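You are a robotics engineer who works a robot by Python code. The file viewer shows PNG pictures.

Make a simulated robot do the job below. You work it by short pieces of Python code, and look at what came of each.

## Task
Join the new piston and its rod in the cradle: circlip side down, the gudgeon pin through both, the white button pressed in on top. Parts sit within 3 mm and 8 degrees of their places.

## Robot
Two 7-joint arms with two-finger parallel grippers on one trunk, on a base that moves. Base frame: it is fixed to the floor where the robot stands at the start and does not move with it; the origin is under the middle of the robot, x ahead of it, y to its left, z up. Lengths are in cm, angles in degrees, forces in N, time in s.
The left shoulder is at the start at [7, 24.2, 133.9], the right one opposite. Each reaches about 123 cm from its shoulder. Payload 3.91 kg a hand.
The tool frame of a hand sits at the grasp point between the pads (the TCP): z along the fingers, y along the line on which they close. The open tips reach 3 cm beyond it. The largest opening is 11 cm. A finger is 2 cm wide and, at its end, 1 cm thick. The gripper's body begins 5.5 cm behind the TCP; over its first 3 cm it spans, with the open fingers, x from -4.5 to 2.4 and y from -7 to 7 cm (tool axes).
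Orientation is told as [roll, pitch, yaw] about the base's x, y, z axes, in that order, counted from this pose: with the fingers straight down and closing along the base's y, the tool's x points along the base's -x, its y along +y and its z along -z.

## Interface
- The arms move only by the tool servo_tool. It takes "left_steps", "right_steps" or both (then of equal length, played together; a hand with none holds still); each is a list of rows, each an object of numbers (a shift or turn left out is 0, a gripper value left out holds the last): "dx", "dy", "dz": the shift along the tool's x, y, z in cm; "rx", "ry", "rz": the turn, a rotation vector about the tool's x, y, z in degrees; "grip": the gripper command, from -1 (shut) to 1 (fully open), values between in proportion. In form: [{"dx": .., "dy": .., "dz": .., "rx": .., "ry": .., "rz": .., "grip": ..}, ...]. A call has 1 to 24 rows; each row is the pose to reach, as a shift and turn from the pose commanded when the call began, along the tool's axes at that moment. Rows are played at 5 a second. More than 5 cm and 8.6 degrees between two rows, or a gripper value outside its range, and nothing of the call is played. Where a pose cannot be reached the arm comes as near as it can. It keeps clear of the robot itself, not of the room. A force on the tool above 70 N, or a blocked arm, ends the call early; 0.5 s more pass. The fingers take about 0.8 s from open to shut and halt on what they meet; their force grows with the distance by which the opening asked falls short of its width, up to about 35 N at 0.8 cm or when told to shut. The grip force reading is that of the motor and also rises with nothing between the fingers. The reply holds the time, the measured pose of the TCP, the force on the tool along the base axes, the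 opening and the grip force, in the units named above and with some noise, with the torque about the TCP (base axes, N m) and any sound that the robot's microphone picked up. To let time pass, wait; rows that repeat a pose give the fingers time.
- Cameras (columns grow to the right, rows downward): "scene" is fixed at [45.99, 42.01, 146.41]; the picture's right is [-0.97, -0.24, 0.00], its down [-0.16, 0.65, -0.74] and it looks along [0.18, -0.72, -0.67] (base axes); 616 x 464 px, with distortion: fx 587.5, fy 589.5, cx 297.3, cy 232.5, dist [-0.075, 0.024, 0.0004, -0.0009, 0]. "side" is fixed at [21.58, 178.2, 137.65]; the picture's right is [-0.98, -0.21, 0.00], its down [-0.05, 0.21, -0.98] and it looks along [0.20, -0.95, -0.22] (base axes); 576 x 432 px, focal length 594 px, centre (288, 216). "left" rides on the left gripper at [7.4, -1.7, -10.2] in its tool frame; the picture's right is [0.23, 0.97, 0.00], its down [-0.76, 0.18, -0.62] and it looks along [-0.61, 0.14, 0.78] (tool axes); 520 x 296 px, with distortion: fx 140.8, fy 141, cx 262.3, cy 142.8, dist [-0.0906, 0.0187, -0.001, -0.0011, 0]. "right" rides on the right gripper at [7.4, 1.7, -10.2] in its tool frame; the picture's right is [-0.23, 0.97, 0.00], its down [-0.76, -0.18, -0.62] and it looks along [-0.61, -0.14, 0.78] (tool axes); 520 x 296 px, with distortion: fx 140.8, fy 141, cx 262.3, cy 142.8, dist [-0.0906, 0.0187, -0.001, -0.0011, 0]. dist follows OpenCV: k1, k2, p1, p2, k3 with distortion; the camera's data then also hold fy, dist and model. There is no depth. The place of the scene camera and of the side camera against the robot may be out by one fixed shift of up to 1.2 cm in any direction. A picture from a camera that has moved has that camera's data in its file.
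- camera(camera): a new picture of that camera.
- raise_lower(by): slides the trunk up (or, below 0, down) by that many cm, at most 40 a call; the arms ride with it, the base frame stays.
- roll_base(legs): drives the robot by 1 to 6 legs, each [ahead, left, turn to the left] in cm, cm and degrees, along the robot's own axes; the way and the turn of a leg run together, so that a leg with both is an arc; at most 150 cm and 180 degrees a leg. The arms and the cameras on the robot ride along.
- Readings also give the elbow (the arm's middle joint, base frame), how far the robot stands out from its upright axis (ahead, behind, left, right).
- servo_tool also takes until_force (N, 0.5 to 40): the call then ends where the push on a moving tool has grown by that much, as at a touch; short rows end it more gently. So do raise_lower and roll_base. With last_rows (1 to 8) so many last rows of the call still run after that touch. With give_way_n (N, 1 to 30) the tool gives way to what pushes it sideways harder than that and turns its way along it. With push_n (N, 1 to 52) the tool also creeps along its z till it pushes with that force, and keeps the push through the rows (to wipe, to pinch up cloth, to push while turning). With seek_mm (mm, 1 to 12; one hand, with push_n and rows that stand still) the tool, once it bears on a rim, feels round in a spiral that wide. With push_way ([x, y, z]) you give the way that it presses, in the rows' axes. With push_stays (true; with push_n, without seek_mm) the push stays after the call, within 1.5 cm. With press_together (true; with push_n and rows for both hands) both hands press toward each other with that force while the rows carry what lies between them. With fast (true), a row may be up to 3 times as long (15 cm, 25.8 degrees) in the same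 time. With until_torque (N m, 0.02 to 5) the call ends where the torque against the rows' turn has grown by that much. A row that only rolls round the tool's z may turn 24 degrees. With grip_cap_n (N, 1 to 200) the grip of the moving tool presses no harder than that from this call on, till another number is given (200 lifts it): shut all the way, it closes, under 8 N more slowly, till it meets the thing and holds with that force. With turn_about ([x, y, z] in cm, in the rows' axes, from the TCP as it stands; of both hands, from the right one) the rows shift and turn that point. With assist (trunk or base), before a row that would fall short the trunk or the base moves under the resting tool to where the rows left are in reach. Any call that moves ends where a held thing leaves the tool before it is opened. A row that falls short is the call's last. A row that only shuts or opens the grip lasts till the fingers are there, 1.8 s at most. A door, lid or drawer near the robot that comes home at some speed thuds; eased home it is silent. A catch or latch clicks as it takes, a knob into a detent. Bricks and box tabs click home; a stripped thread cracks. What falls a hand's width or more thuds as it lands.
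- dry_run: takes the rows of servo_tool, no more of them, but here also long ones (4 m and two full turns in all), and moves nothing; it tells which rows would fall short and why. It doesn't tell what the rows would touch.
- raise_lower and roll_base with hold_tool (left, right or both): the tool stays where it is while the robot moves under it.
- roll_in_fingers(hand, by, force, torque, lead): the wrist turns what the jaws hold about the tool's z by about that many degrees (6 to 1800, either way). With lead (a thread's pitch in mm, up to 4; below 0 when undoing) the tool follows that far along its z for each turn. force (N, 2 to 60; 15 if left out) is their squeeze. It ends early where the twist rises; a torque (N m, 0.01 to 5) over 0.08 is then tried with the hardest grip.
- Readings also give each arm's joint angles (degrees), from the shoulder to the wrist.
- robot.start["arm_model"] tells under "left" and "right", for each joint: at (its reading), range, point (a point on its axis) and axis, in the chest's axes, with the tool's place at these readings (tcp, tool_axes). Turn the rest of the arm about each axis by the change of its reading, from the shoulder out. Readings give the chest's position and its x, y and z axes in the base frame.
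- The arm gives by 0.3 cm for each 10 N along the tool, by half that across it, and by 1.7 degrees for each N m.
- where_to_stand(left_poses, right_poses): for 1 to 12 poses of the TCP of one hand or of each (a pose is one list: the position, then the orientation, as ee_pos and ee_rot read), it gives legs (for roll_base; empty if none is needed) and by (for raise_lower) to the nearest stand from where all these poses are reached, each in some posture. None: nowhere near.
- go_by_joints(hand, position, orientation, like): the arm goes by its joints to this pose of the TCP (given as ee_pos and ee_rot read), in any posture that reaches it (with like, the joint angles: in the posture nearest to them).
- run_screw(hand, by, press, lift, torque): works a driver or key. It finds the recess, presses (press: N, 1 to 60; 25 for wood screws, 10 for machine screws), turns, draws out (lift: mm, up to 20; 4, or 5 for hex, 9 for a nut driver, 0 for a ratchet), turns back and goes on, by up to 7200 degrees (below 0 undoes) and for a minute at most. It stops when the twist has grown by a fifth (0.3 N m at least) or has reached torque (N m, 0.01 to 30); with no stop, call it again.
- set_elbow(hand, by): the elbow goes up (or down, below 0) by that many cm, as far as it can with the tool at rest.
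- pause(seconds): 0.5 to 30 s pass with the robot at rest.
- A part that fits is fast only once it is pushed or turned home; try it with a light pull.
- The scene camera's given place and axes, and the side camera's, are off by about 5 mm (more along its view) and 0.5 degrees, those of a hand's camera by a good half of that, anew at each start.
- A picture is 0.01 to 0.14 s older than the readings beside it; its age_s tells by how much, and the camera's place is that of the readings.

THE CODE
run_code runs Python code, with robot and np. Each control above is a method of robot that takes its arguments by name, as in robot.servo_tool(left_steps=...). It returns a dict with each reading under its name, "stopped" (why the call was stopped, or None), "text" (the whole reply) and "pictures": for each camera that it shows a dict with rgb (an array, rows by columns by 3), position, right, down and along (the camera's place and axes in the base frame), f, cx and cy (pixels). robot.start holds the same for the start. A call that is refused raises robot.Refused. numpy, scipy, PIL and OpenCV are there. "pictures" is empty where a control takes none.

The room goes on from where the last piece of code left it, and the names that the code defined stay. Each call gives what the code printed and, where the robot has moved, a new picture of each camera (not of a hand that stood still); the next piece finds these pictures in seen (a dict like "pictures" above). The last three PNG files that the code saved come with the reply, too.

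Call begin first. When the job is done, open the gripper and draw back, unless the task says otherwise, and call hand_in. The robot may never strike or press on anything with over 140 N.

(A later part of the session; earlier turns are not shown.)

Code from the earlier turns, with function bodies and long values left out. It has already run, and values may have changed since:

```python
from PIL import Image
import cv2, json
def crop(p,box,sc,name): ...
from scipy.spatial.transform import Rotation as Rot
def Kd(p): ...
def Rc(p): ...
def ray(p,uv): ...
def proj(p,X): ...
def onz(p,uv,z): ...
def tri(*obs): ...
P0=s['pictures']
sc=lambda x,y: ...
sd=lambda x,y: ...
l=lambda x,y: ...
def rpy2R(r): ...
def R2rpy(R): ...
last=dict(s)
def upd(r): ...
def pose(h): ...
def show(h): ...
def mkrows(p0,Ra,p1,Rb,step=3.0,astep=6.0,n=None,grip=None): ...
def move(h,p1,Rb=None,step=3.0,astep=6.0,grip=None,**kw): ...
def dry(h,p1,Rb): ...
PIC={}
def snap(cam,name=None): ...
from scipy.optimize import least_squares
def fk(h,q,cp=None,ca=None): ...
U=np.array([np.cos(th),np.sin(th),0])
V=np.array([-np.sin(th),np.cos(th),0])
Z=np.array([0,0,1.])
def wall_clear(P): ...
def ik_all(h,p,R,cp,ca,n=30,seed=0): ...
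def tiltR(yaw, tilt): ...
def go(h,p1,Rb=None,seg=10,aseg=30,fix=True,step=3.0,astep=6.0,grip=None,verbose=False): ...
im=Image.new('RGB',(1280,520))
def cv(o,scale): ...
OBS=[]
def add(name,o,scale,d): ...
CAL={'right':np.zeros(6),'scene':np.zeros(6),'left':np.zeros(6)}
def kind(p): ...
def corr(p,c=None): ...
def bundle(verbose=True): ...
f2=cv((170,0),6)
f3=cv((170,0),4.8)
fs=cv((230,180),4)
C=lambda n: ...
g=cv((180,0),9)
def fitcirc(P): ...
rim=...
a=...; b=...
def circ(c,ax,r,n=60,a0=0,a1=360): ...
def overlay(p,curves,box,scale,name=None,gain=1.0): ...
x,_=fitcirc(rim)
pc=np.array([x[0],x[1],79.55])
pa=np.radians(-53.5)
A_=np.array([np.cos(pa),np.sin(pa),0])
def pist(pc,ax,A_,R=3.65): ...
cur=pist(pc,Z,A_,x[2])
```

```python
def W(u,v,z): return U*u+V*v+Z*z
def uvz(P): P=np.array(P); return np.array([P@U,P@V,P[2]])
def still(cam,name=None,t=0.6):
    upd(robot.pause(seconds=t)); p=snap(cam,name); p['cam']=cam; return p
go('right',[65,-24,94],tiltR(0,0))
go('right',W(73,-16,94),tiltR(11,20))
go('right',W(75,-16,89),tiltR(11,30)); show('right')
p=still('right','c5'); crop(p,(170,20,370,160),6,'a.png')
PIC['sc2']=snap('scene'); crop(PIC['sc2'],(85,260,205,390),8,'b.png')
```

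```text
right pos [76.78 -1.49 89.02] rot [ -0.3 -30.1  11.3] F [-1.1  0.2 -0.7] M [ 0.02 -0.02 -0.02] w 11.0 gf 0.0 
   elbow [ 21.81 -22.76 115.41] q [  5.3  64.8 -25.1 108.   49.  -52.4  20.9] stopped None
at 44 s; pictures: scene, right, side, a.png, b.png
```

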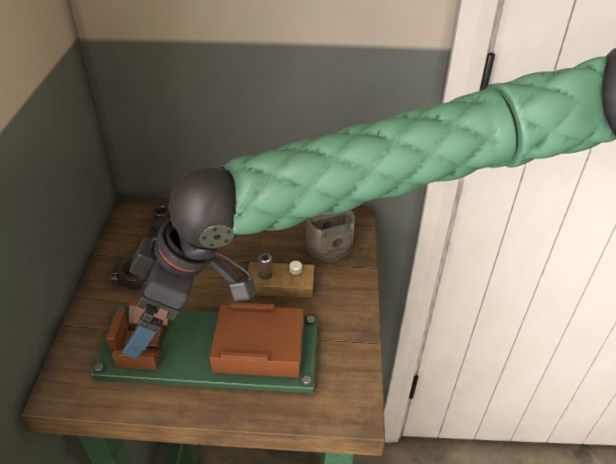

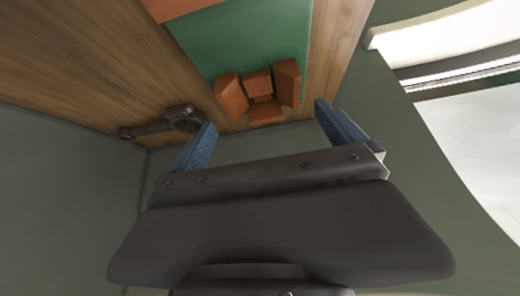

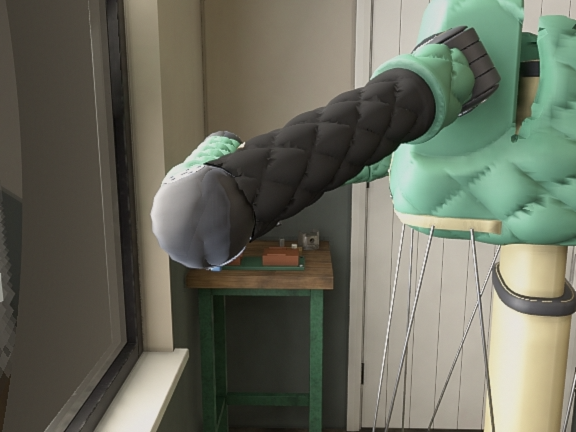

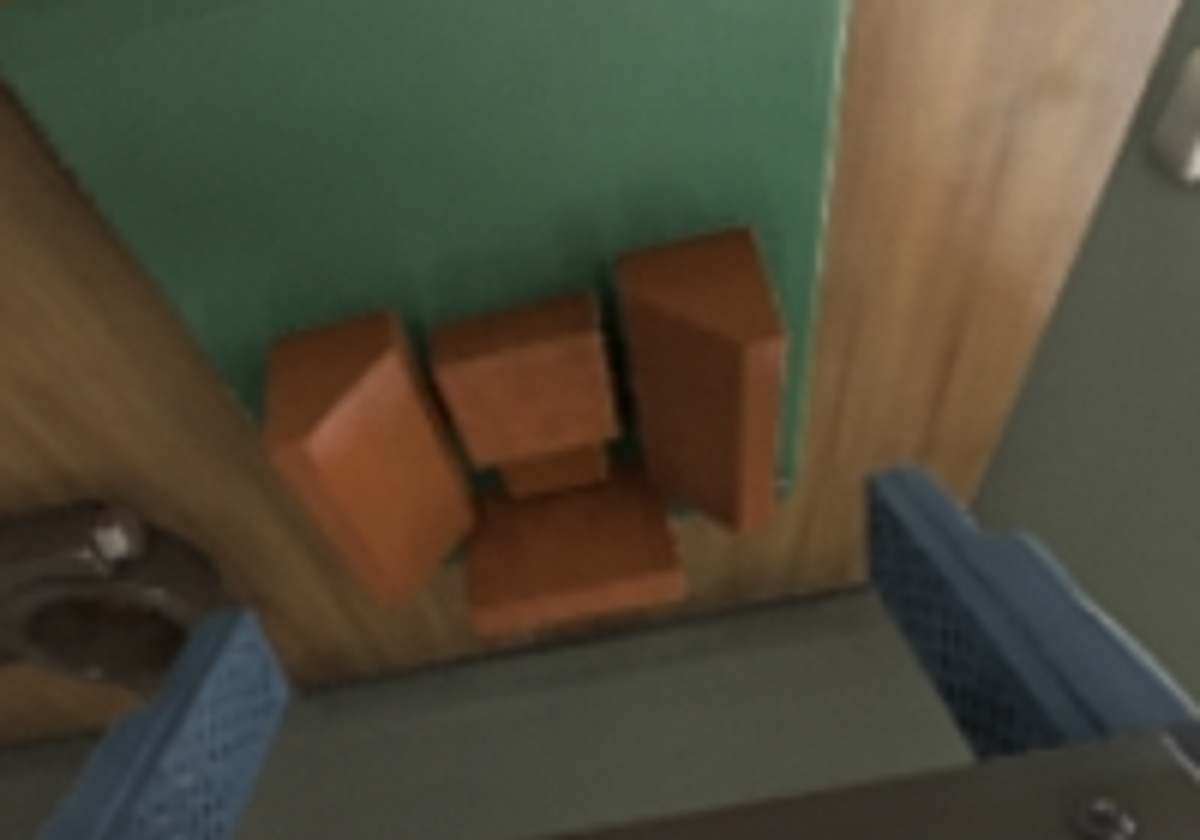

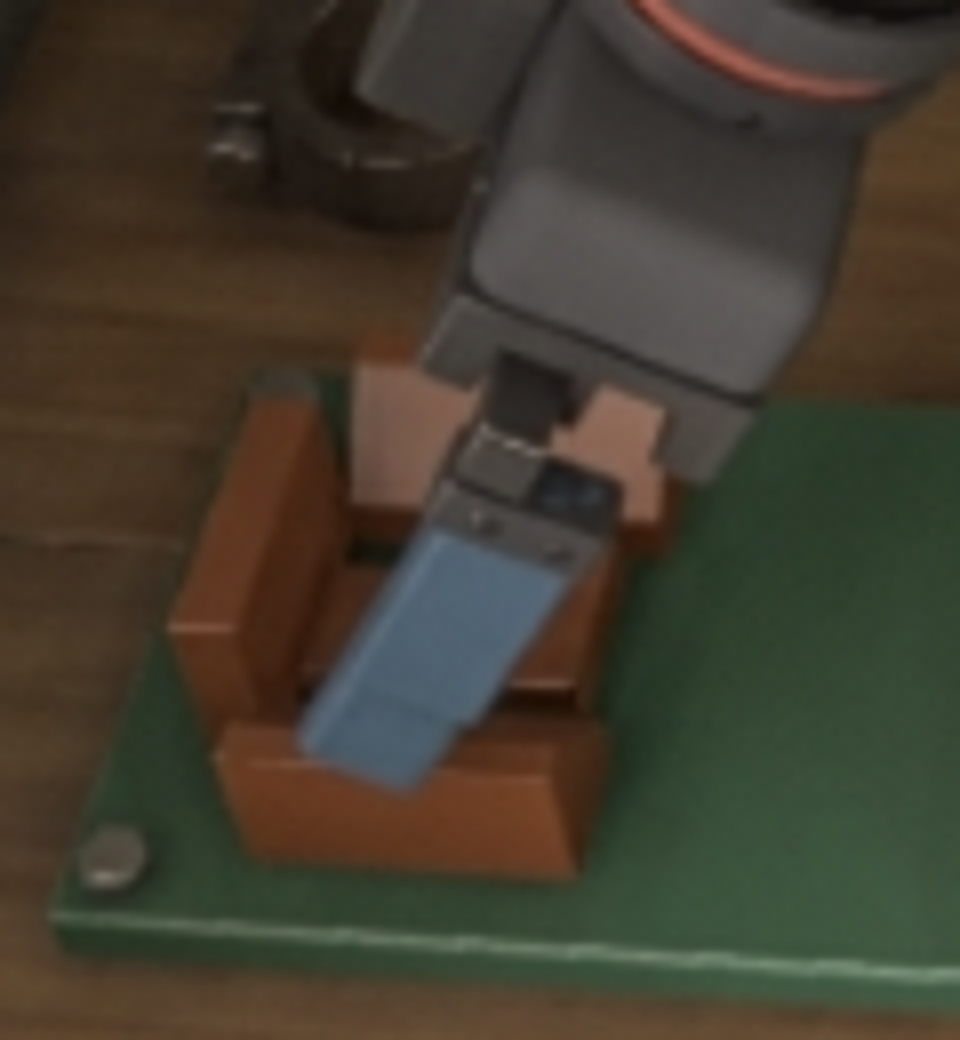

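```python
add('c5',(170,20),6,dict(cm_of=(268,452),cm_if=(309,441),cm_lf=(397,347),cp_of=(783,335),cp_if=(746,344),cp_ob=(773,528),cp_ib=(742,535),pad_fm=(436,370),pad_fp=(598,330),pad_bp=(619,434),pad_bm=(476,469),st_fm=(472,606),st_fp=(681,566),st_bp=(686,597),st_bm=(479,635)))
add('c1',(130,0),4.5,dict(cm_of=(503,461),cm_if=(519,457),cp_of=(783,409),cp_if=(762,412),cm_lf=(580,425),cp_ob=(790,560),cp_ib=(769,562)))
add('c3',(100,0),4,dict(cp_of=(617,298),cp_if=(624,322),cp_ob=(818,252),cp_ib=(818,280),cm_of=(679,551),cm_if=(672,538)))
add('c2',(130,0),3.2,dict(cm_of=(365,260),cm_if=(358,240),cm_lf=(350,183)))
add('sc2',(85,260),8,dict(cp_of=(548,775),cp_ob=(216,757),st_bp=(171,628),st_fp=(235,629),bolt_fp=(112,853)))
L=bundle()
def fingers(p,R,w,ztip=3.0):
    out=[]
    for sg in(1,-1):
        y0=sg*w/2;y1=sg*(w/2+1)
        pts=[[1,y0,0],[1,y0,ztip],[-1,y0,ztip],[-1,y0,0],[-1,y0,ztip],[-1,y1,ztip],[1,y1,ztip],[1,y0,ztip]]
        out.append(np.array(pts)@R.T+p)
    return out
p=PIC['c5'];cur=fingers(p['tcp'],p['R'],11)
overlay(p,cur,(170,80,370,170),6,'a.png',1.3);overlay(PIC['sc2'],cur,(100,290,190,380),10,'b.png',1.3)
```

```text
{'right': array([ 0.09,  0.41, -0.48, -0.35, -0.15, -0.21]), 'scene': array([-0.45,  0.65, -0.02,  0.09, -0.13,  0.  ]), 'left': array([0., 0., 0., 0., 0., 0.])} rms 0.8815737657328707
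bb_p [56.68 -0.42 84.51] uv [ 55.56 -11.22] [0.3, 0.1]
bf_m [69.52 -7.18 84.48] uv [ 66.87 -20.32] [0.7, 0.8, 1.2]
bf_p [67.97  1.54 84.46] uv [ 67.01 -11.46] [1.3, 2.6, 0.8, 0.2]
bolt_fm [84.36 -5.03 81.98] uv [ 81.85 -21.04] [0.7, 1.3, 0.3]
bolt_fp [82.58  4.86 81.89] uv [ 81.99 -10.99] [0.2, 0.9, 0.1, 0.2]
bolt_np [55.6   0.13 81.84] uv [ 54.6  -10.49] [0.4, 0.1]
button [ 61.58 -18.25  83.24] uv [ 56.97 -29.66] [0.9, 0.3, 0.9, 0.5]
cm_if [76.64 -5.34 83.99] uv [ 74.21 -19.86] [0.9, 1.4, 0.8, 1.4]
cm_lf [76.31 -3.59 82.27] uv [ 74.22 -18.09] [1.0, 0.9, 1.4]
cm_of [76.83 -6.07 83.92] uv [ 74.26 -20.62] [1.2, 0.8, 1.0, 1.2]
cp_ib [80.73  3.27 84.1 ] uv [ 79.87 -12.19] [0.4, 0.3, 0.8]
cp_if [75.31  2.31 83.99] uv [ 74.36 -12.1 ] [0.5, 0.3, 0.3]
cp_ob [80.64  3.99 84.07] uv [ 79.92 -11.47] [0.3, 0.4, 0.6, 0.2]
cp_of [75.2   2.95 83.98] uv [ 74.38 -11.45] [0.4, 0.3, 0.6, 0.4]
g_np [54.56  0.74 81.36] uv [53.7  -9.68] [0.4, 0.1]
pad_bm [79.69 -2.45 82.42] uv [ 77.76 -17.61] [0.5, 0.8, 0.5, 0.8, 0.9]
pad_bp [79.15  0.69 82.33] uv [ 77.83 -14.43] [0.4, 1.2, 1.4, 0.4, 0.7]
pad_fm [76.8  -2.97 82.4 ] uv [ 74.83 -17.57] [1.5, 1.7, 0.5, 0.2, 1.0]
pad_fp [76.25  0.11 82.3 ] uv [ 74.87 -14.45] [1.1, 1.5, 1.2, 0.7, 1.2]
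pin [ 65.82 -16.41  85.6 ] uv [ 61.48 -28.66] [0.3, 0.8, 0.6]
st_bm [83.16 -2.74 84.64] uv [ 81.11 -18.56] [0.2, 1.6, 1.2]
st_bp [82.26  2.12 84.65] uv [ 81.15 -13.62] [0.4, 0.2, 0.8, 0.5, 0.5]
st_fm [82.07 -2.94 84.44] uv [ 80.   -18.54] [0.5, 1.3, 0.7]
st_fp [81.19  1.9  84.55] uv [ 80.06 -13.62] [0.3, 1.0, 0.3, 0.3, 0.2]
w_fm [ 69.02 -18.36  82.17] uv [ 64.25 -31.2 ] [0.8, 0.1, 0.2, 0.7]
w_fp [ 68.18 -13.47  81.97] uv [ 64.36 -26.23] [4.0, 1.2, 0.8]
w_nm [ 59.21 -20.21  82.09] uv [ 54.26 -31.14] [0.5, 1.1, 0.8]
w_np [ 58.28 -15.34  82.25] uv [ 54.29 -26.18] [1.6, 0.6, 0.6]
at 44 s; pictures: a.png, b.png
```

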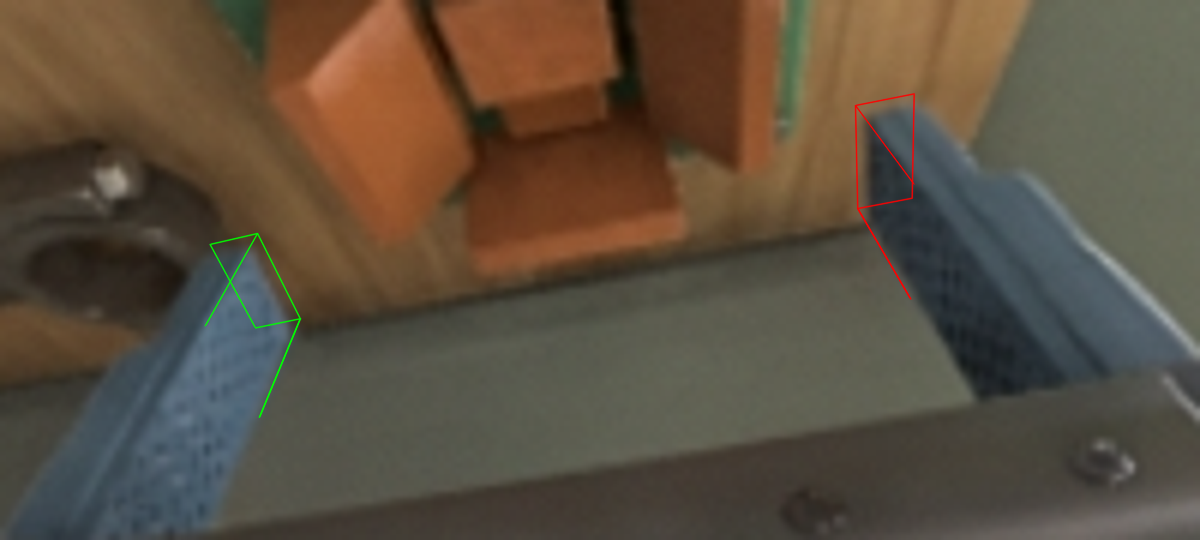

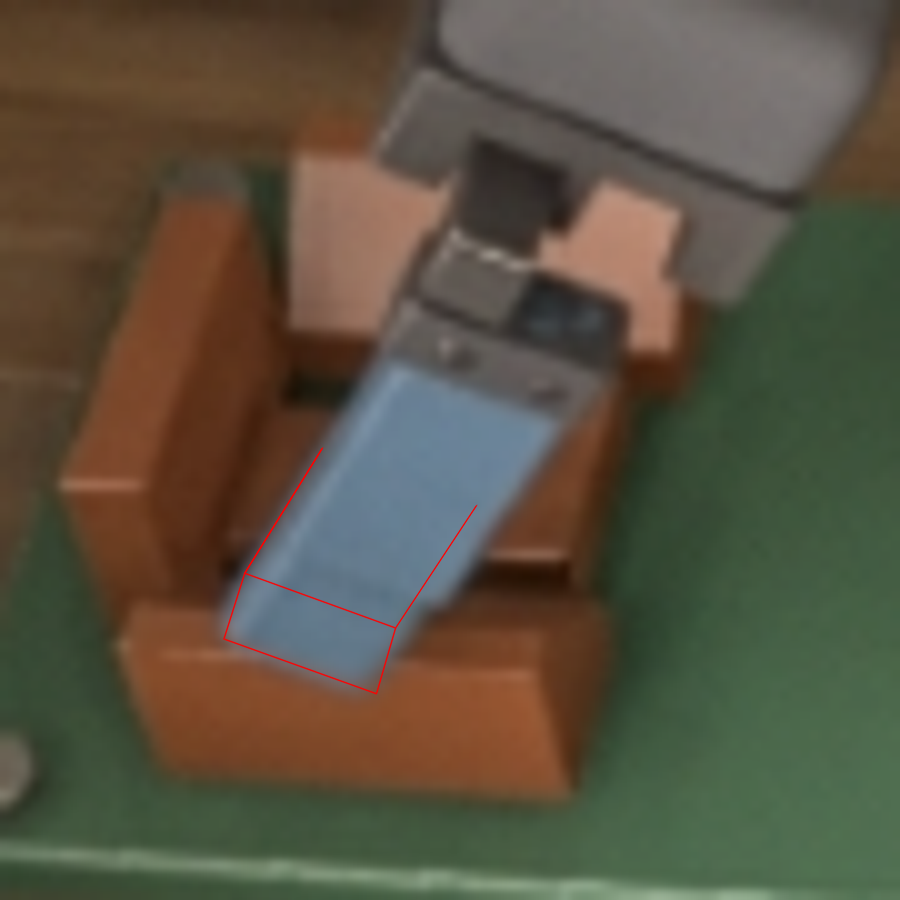

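```python
def grip(h,w=None,g=None,n=1,**kw):
    if g is None: g=w/5.5-1
    return upd(robot.servo_tool(**{h+'_steps':[{'grip':float(g)}]*n},**kw))
def push(h,d,force,step=0.25,**kw):
    p0,Ra=pose(h); rows=mkrows(p0,Ra,p0+np.array(d,float),Ra,step=step)
    if len(rows)>24: rows=mkrows(p0,Ra,p0+np.array(d,float),Ra,n=24)
    return upd(robot.servo_tool(**{h+'_steps':rows},until_force=force,**kw))
go('right',W(76.3,-16,89),tiltR(11,0)); grip('right',g=-1,grip_cap_n=10)
go('right',W(76.3,-16,86.2),tiltR(11,0))
r=push('right',[0,0,-2],3,step=0.1); print(r['text'])
r=upd(robot.pause(seconds=0.6)); show('right')
go('right',W(76.3,-16,90),tiltR(11,0)); go('right',W(64,-16,88.4),tiltR(11,0))
r=push('right',[0,0,-2],3,step=0.1); show('right')
r=upd(robot.pause(seconds=0.6)); show('right')
go('right',W(64,-16,91),tiltR(11,0))
```

```text
clock: 56.4
left_ee_pos: [58.44, 68.23, 105.81]
left_ee_rot: [0.0, 0.1, 0.3]
left_ft_force: [-0.4, 0.4, 0.3]
left_moment: [-0.01, 0.02, -0.02]
left_gripper_width: 10.99
left_grip_force: 0.1
left_joint angles: [59.2, 55.9, -76.9, 137.6, 68.9, -93.6, 79.0]
left_elbow: [44.49, 116.84, 123.42]
right_ee_pos: [77.87, -1.41, 85.38]
right_ee_rot: [0.2, -0.3, 11.1]
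right_ft_force: [-0.1, -0.2, -0.3]
right_moment: [-0.03, 0.0, -0.03]
right_gripper_width: 0.0
right_grip_force: 1.2
right_joint angles: [21.8, 56.8, -35.4, 96.1, 58.3, -84.0, 13.3]
right_elbow: [30.76, -18.66, 111.48]
right joints allow a turn about the tool's z of: [230.0, -190.0]
trunk travel left (down, up): [-84.1, 9.9]
robot x, y, heading: [8.98, 49.75, 0.5]
stands out: [74.1, 27.0, 75.3, 78.1]
chest position: [9.71, 49.34, 139.59]
chest axes: [[1.0, 0.0065, -0.0073], [-0.0065, 1.0, 0.0012], [0.0073, -0.0012, 1.0]]
stops so far: 1
stopped in row 10 (right hand): the force on the tool changed by as much as was asked; the commanded pose now lies on the row's line, as far along as the tool got
right pos [77.86 -1.41 85.38] rot [ 0.1 -0.3 11.1] F [0.4 0.  0. ] M [0.01 0.   0.01] w 0.0 gf 1.5 
   elbow [ 30.76 -18.66 111.48] q [ 21.8  56.8 -35.4  96.1  58.3 -84.   13.3] stopped None
right pos [65.87 -3.32 87.48] rot [ 0.1  0.1 11.1] F [-0.9  0.3 -0.7] M [-0.04 -0.01  0.  ] w 0.0 gf 1.4 
   elbow [ 22.36 -24.91 119.96] q [  7.7  70.1 -31.2 110.4  62.8 -76.8  19.7] stopped stopped in row 11 (right hand): the force on the tool changed by as much as was asked; the commanded pose now lies on the row's line, as far along as the tool got
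right pos [65.89 -3.31 87.65] rot [ 0.1  0.1 11.1] F [-0.4  0.8  0. ] M [-0.02 -0.01  0.01] w 0.0 gf 1.8 
   elbow [ 22.11 -24.86 119.76] q [  7.8  70.  -31.2 110.3  62.8 -76.9  19.7] stopped None
at 66 s; pictures: scene, right, side
```

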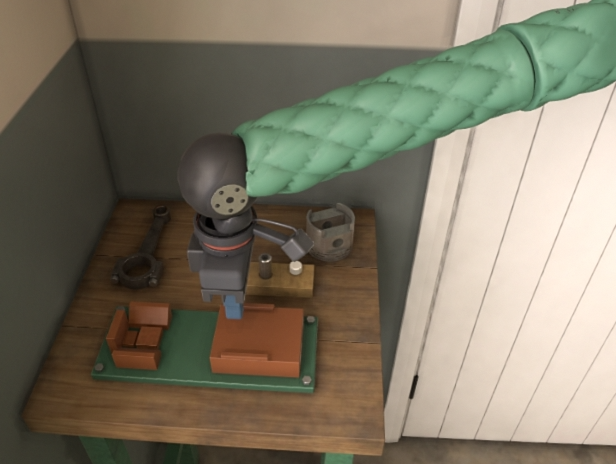

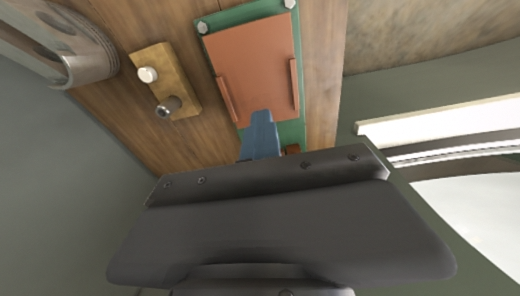

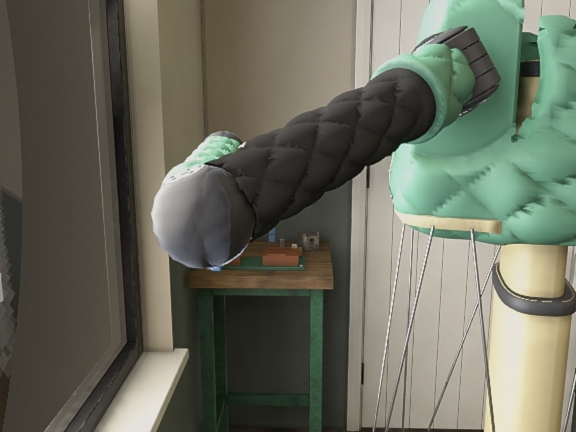

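```python
rim=np.array([onz(C('p3'),g(*a),86.55) for a in [(183,330),(195,220),(235,120),(300,20),(205,500),(940,380),(925,510),(885,610),(800,715),(720,770),(655,790)]])
x,_=fitcirc(rim);print(x)
print('near bore',tri((C('p2'),f2(143,272)),(C('sc1'),fs(431,251))))
print('near +l tip',tri((C('p2'),f2(320,356)),(C('sc1'),fs(363,197)),(C('p3'),f3(545,172))))
print('far +l tip',tri((C('p2'),f2(478,607)),(C('sc1'),fs(322,119)),(C('p3'),f3(388,420))))
print('far -l tip',tri((C('p2'),f2(248,680)),(C('sc1'),fs(428,94)),(C('p3'),f3(168,285))))
pa=np.radians(-55.4); A_=np.array([np.cos(pa),np.sin(pa),0]); pc=np.array([x[0],x[1],80.15])
grip('right',w=11,grip_cap_n=200)
go('right',[62,-12,97],tiltR(60,0))
go('right',[58,-20,97],tiltR(124.6,0)); show('right')
p=still('right','p4')
Rg=tiltR(124.6,-60)
go('right',pc-A_*2.2+Z*12.5,Rg); show('right')
p=still('right','p5'); PIC['sc3']=snap('scene')
cur=pist(pc,Z,A_,x[2])
overlay(PIC['p4'],cur,(160,0,360,150),5,'a.png',1.3);overlay(PIC['p5'],cur,(130,0,390,200),4,'b.png',1.3);overlay(PIC['sc3'],cur,(280,170,400,290),7,'c.png',1.4)
```

```text
[ 58.2  -27.     3.75]
near bore (array([ 56.26, -24.22,  83.78]), [0.13, 0.13])
near +l tip (array([ 58.78, -23.27,  86.61]), [0.22, 0.19, 0.06])
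far +l tip (array([ 61.68, -27.92,  86.31]), [0.06, 0.09, 0.14])
far -l tip (array([ 57.68, -30.75,  86.21]), [0.11, 0.19, 0.08])
right pos [ 57.96 -20.15  97.  ] rot [  0.   -0.2 124.7] F [-0.1 -0.4  0.8] M [0.04 0.02 0.  ] w 10.98 gf 0.0 
   elbow [ 19.12 -28.1  147.54] q [   1.1  100.9  -38.2  110.6   87.7  -51.4 -106.8] stopped None
right pos [ 57.03 -25.37  92.43] rot [ -0.1  60.3 124.8] F [ 0.1  0.9 -0.6] M [ 0.02 -0.01  0.01] w 10.98 gf 0.2 
   elbow [ 18.86 -28.74 140.05] q [ -1.9  93.4 -50.  116.9  -3.6 -70.4 -46.5] stopped None
at 79 s; pictures: scene, right, side, a.png, b.png, c.png
```

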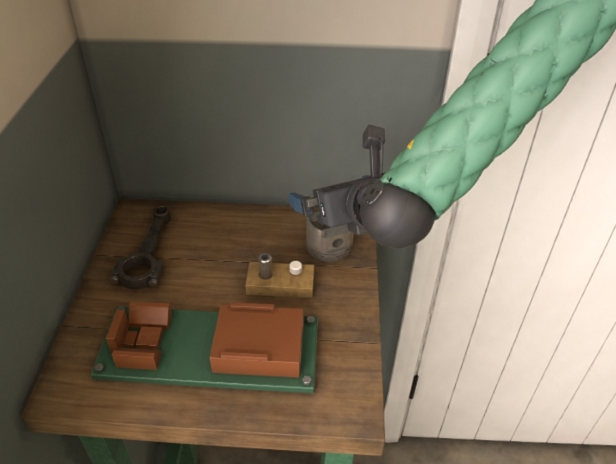

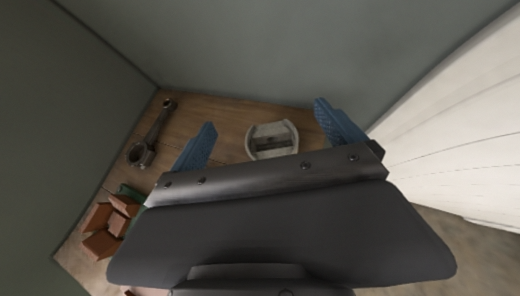

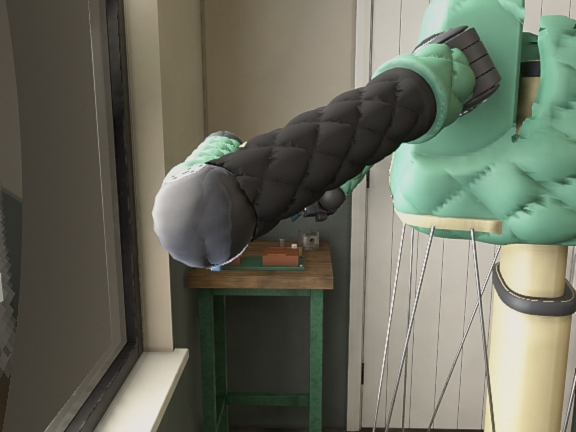

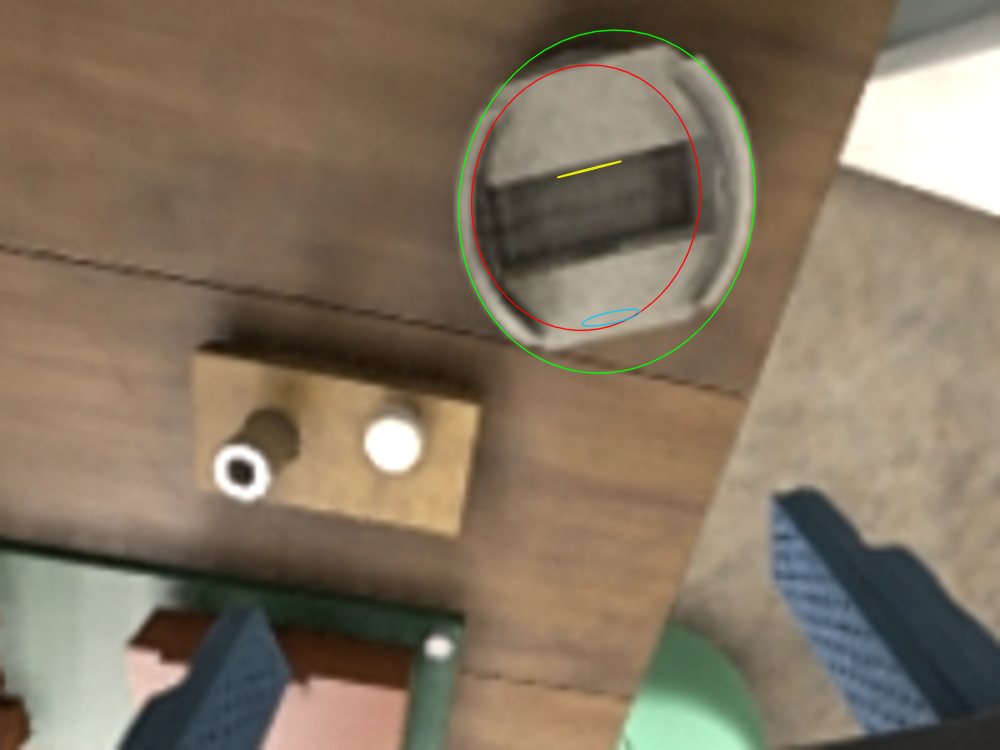

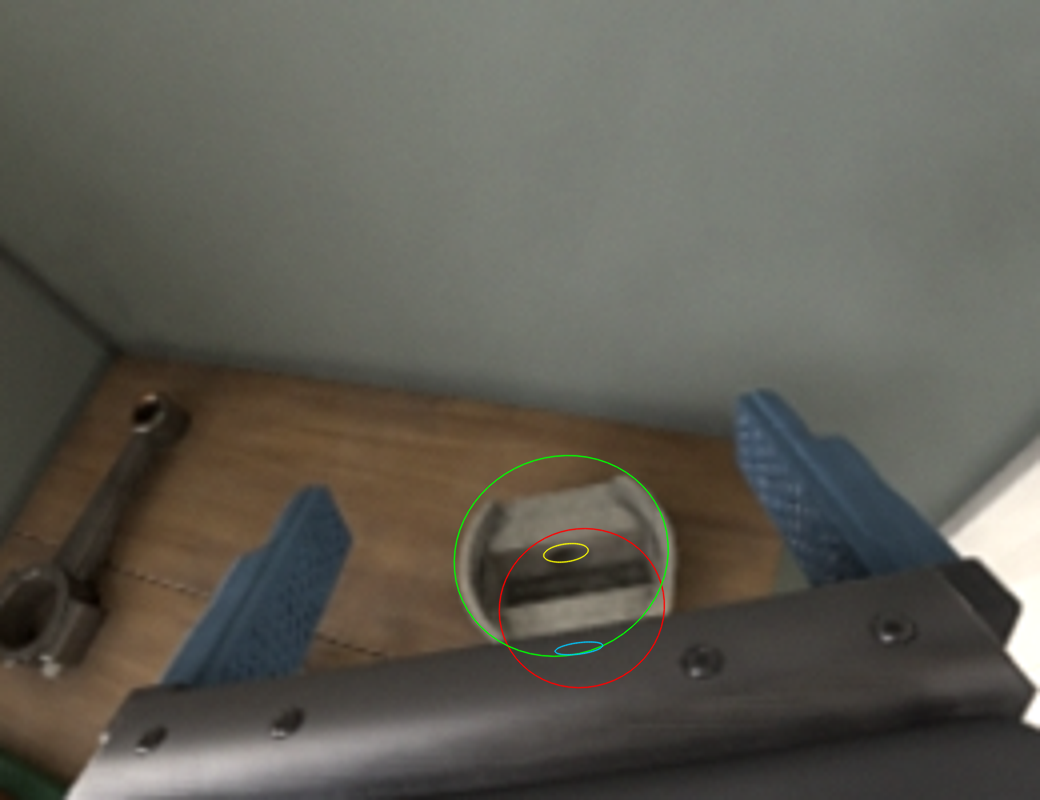

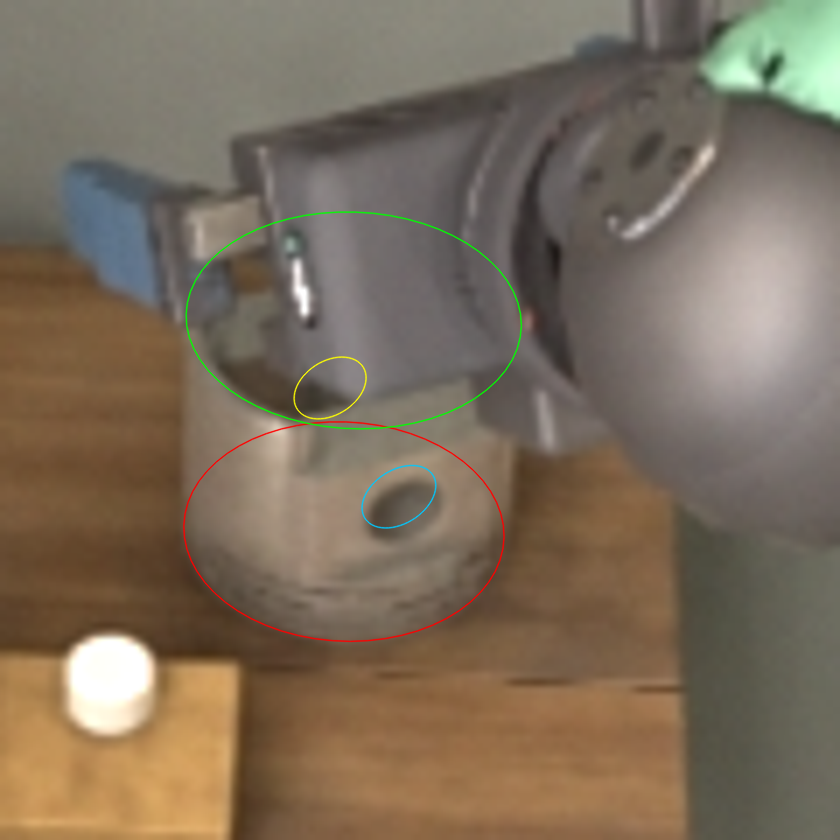

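```python
Tg=pc+A_*0.45+Z*3.45+Rg[:,1]*0.15; tcp_g=Tg-3*Rg[:,2]; print(tcp_g)
go('right',tcp_g+Z*4.5,Rg)
r=push('right',tcp_g-pose('right')[0],6,step=0.4); show('right')
p=still('right','p6'); PIC['sc4']=snap('scene')
cur=pist(pc,Z,A_,x[2])
overlay(PIC['p6'],cur,(160,50,380,190),5,'a.png',1.3);overlay(PIC['sc4'],cur,(260,170,420,310),6,'b.png',1.4)
```

```text
[ 56.85 -25.32  85.1 ]
right pos [ 56.76 -25.43  85.06] rot [  0.   60.  124.3] F [-0.2  0.   0.3] M [-0.01  0.02  0.02] w 10.98 gf 0.0 
   elbow [ 18.01 -28.62 132.22] q [ -2.7  85.4 -50.6 110.2  -8.1 -70.  -47.1] stopped None
at 84 s; pictures: scene, right, side, a.png, b.png
```

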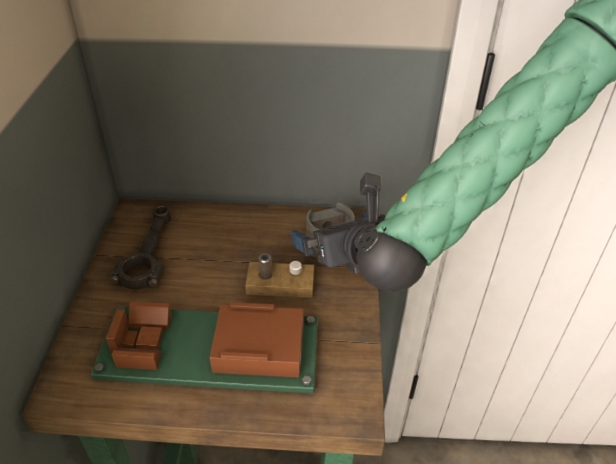

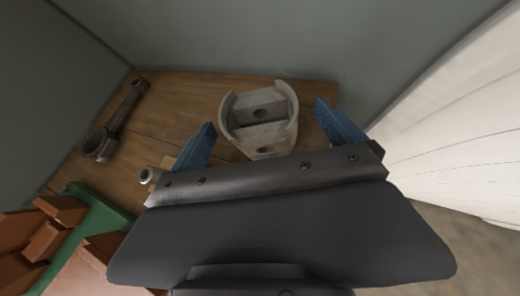

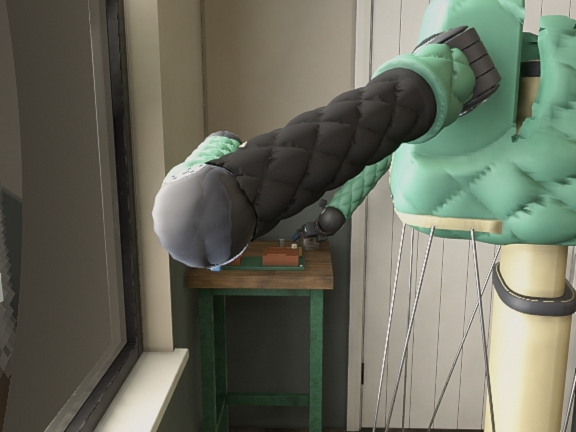

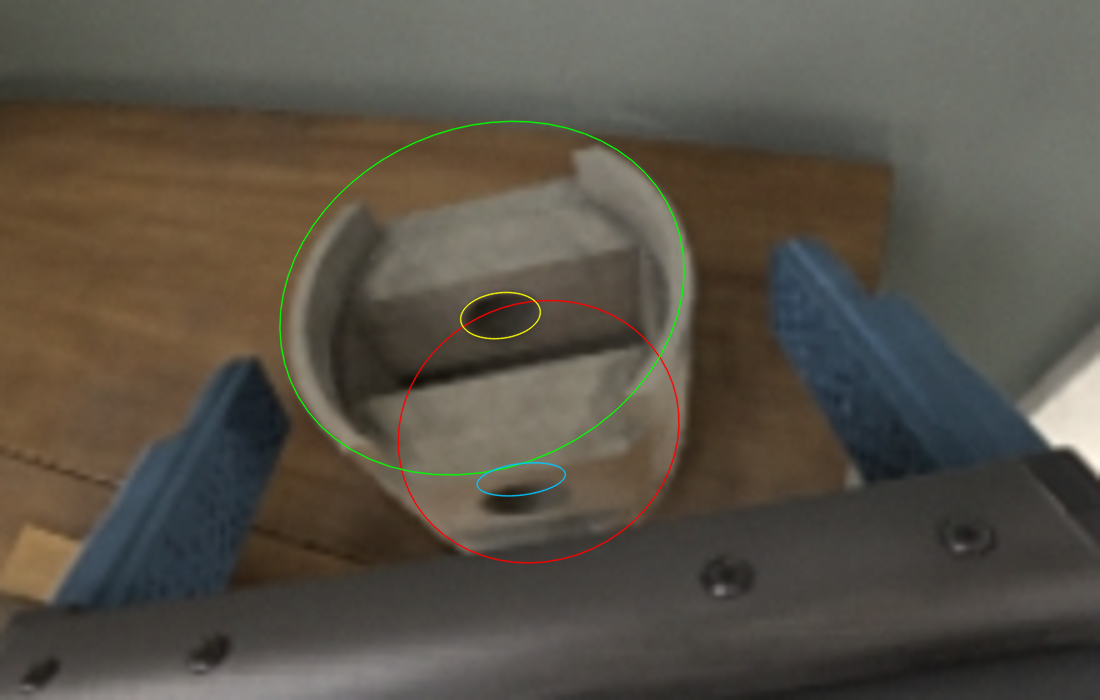

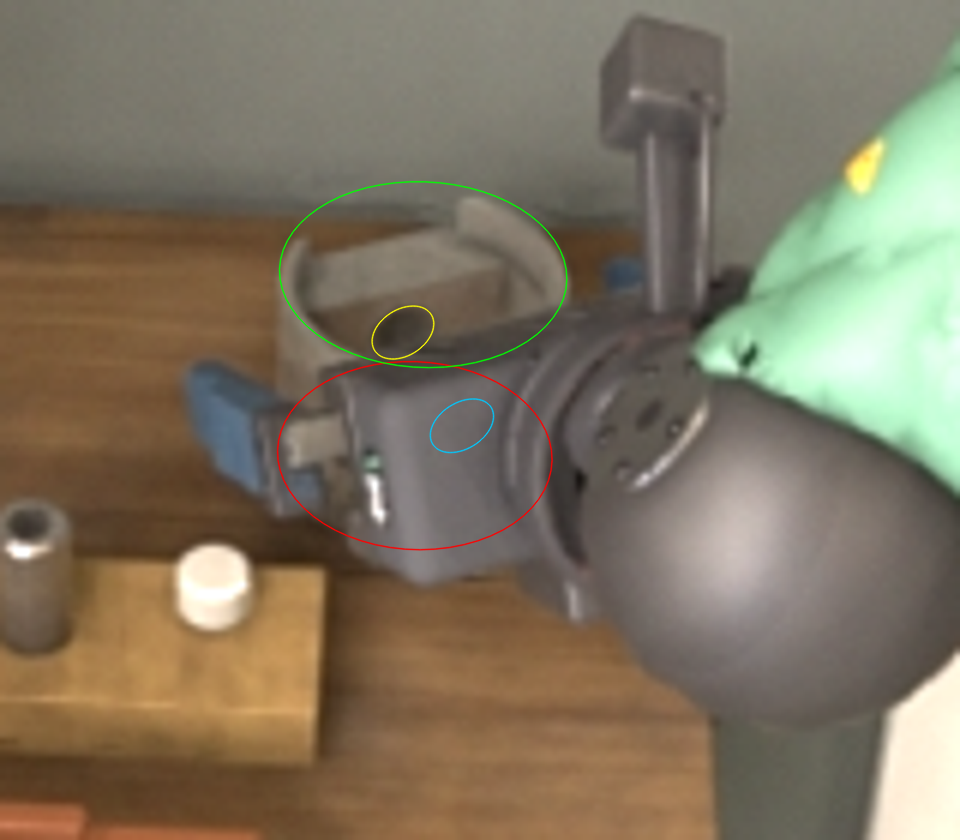

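```python
p0,Ra=pose('right'); move('right',p0+Ra[:,1]*0.12+A_*0.1,Rg)
grip('right',w=8.3); r=grip('right',g=-1,n=3); show('right')
p=still('right','p7'); show('right')
gp0,gR0=pose('right')
go('right',gp0+Z*3,Rg,step=1); go('right',gp0+Z*10-A_*2,Rg)
p=still('right','p8'); show('right')
a=Image.fromarray(PIC['p7']['rgb']).crop((200,60,330,180)).resize((650,600),Image.BICUBIC)
b=Image.fromarray(PIC['p8']['rgb']).crop((200,60,330,180)).resize((650,600),Image.BICUBIC)
im=Image.new('RGB',(1300,600)); im.paste(a,(0,0)); im.paste(b,(650,0)); im.save('a.png')
```

```text
right pos [ 56.7  -25.64  85.08] rot [  0.3  60.4 125.1] F [ 1.3  1.1 -0.3] M [-0.02 -0.01 -0.01] w 7.55 gf 34.9 
   elbow [ 18.27 -28.82 132.36] q [ -2.9  85.7 -50.7 110.2  -8.7 -69.6 -47. ] stopped None
right pos [ 56.7  -25.65  85.08] rot [  0.3  60.4 125.4] F [1.  0.6 0.6] M [-0.04  0.   -0.01] w 7.55 gf 34.6 
   elbow [ 18.27 -28.82 132.36] q [ -2.9  85.7 -50.7 110.2  -8.7 -69.6 -47. ] stopped None
right pos [ 55.52 -23.94  95.16] rot [ -0.1  60.1 124.3] F [ 1.2 -0.2 -3.3] M [0.06 0.03 0.01] w 7.55 gf 34.7 
   elbow [ 18.71 -28.98 142.95] q [ -2.3  96.7 -50.4 121.2  -2.3 -72.5 -44.5] stopped None
at 90 s; pictures: scene, right, side, a.png
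```

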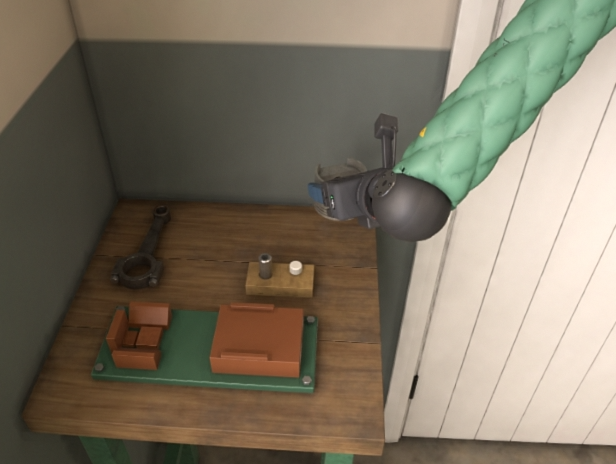

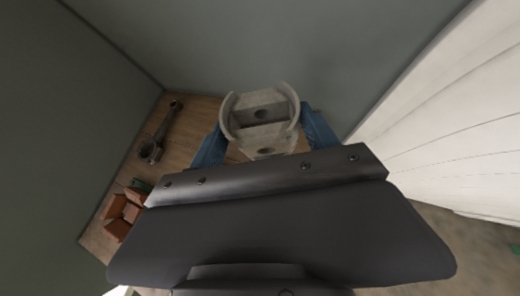

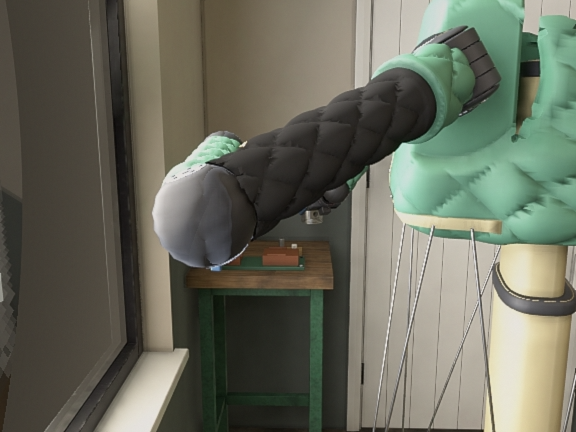

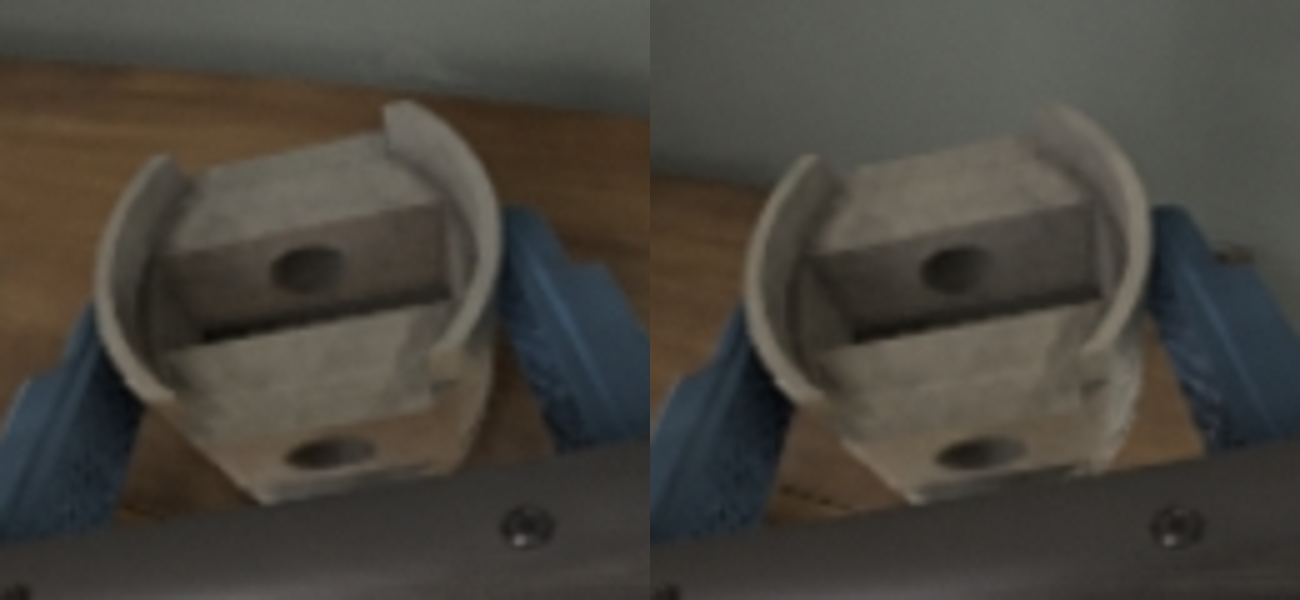

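```python
hd=10.0; U2=np.array([np.cos(np.radians(hd)),np.sin(np.radians(hd)),0]); V2=np.cross(Z,U2)
O2=W(80.03,-16.08,0)
def Cw(u,v,z): return O2+U2*u+V2*v+Z*z
def cu(P): P=np.array(P)-O2; return np.array([P@U2,P@V2,P[2]])
for k in L: print(k,cu(L[k]),end='; ')
c_t=gR0.T@(pc-gp0); print('\ncrown in tool',c_t, gR0.T@Z, gR0.T@A_); c_t[1]=0
Rf=tiltR(hd,30.3)
def tcp_for(u,v,z): return Cw(u,v,z)-Rf@c_t
print(cu(tcp_for(0,0,85.55)))
go('right',[60,-16,99],tiltR(124.6,-20))
go('right',[64,-10,99],tiltR(70,0))
go('right',[68,-5,97],tiltR(hd,20))
go('right',tcp_for(-0.6,0,91),Rf); show('right')
p=still('right','q1'); PIC['sc5']=snap('scene')
def pist2(c,ax,A,R=3.8): return [circ(c,ax,R),circ(c+ax*6.4,ax,R),circ(c+ax*3.35-A*3.2,A,.85),circ(c+ax*3.35+A*1.15,A,.85)]
def held(p): 
    t,R=p['tcp'],p['R']; return pist2(t+R@c_t,R@gR0.T@Z,R@gR0.T@A_)
def cradle():
    return [np.array([L[k] for k in ks]) for ks in [['cm_of','cm_if','cm_lf'],['cp_if','cp_of','cp_ob','cp_ib'],['pad_fm','pad_fp','pad_bp','pad_bm','pad_fm'],['st_fm','st_fp','st_bp','st_bm']]]
overlay(p,held(p)+cradle(),(170,20,370,180),5,'a.png',1.3);overlay(PIC['sc5'],held(p)+cradle(),(80,250,220,390),7,'b.png',1.3)
```

```text
bb_p [-24.55   4.43  84.51]; bf_m [-13.08  -4.47  84.48]; bf_p [-13.09   4.39  84.46]; bolt_fm [ 1.91 -4.92 81.98]; bolt_fp [ 1.87  5.12 81.89]; bolt_np [-25.52   5.15  81.84]; button [-22.82 -13.98  83.24]; cm_if [-5.75 -3.89 83.99]; cm_lf [-5.78 -2.11 82.27]; cm_of [-5.69 -4.64 83.92]; cp_ib [-0.22  3.89 84.1 ]; cp_if [-5.73  3.88 83.99]; cp_ob [-0.19  4.61 84.07]; cp_of [-5.73  4.53 83.98]; g_np [-26.43   5.94  81.36]; pad_bm [-2.24 -1.57 82.42]; pad_bp [-2.23  1.61 82.33]; pad_fm [-5.18 -1.58 82.4 ]; pad_fp [-5.19  1.54 82.3 ]; pin [-18.33 -12.91  85.6 ]; st_bm [ 1.12 -2.46 84.64]; st_bp [ 1.08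  2.48 84.65]; st_fm [ 0.01 -2.46 84.44]; st_fp [-0.01  2.46 84.55]; w_fm [-15.52 -15.39  82.17]; w_fp [-15.49 -10.42  81.97]; w_nm [-25.5  -15.51  82.09]; w_np [-25.56 -10.54  82.25]; 
crown in tool [-3.31 -0.46  4.15] [ 0.87  0.   -0.49] [0.49 0.01 0.87]
[-4.95 -0.   87.46]
right pos [76.28 -1.39 92.73] rot [  0.1 -30.    9.9] F [ 0.6 -0.3 -3.6] M [-0.01  0.1  -0.01] w 7.55 gf 35.1 
   elbow [ 22.43 -25.08 120.19] q [  8.4  70.  -28.7 111.4  50.8 -52.1  26.2] stopped None
at 102 s; pictures: scene, right, side, a.png, b.png
```

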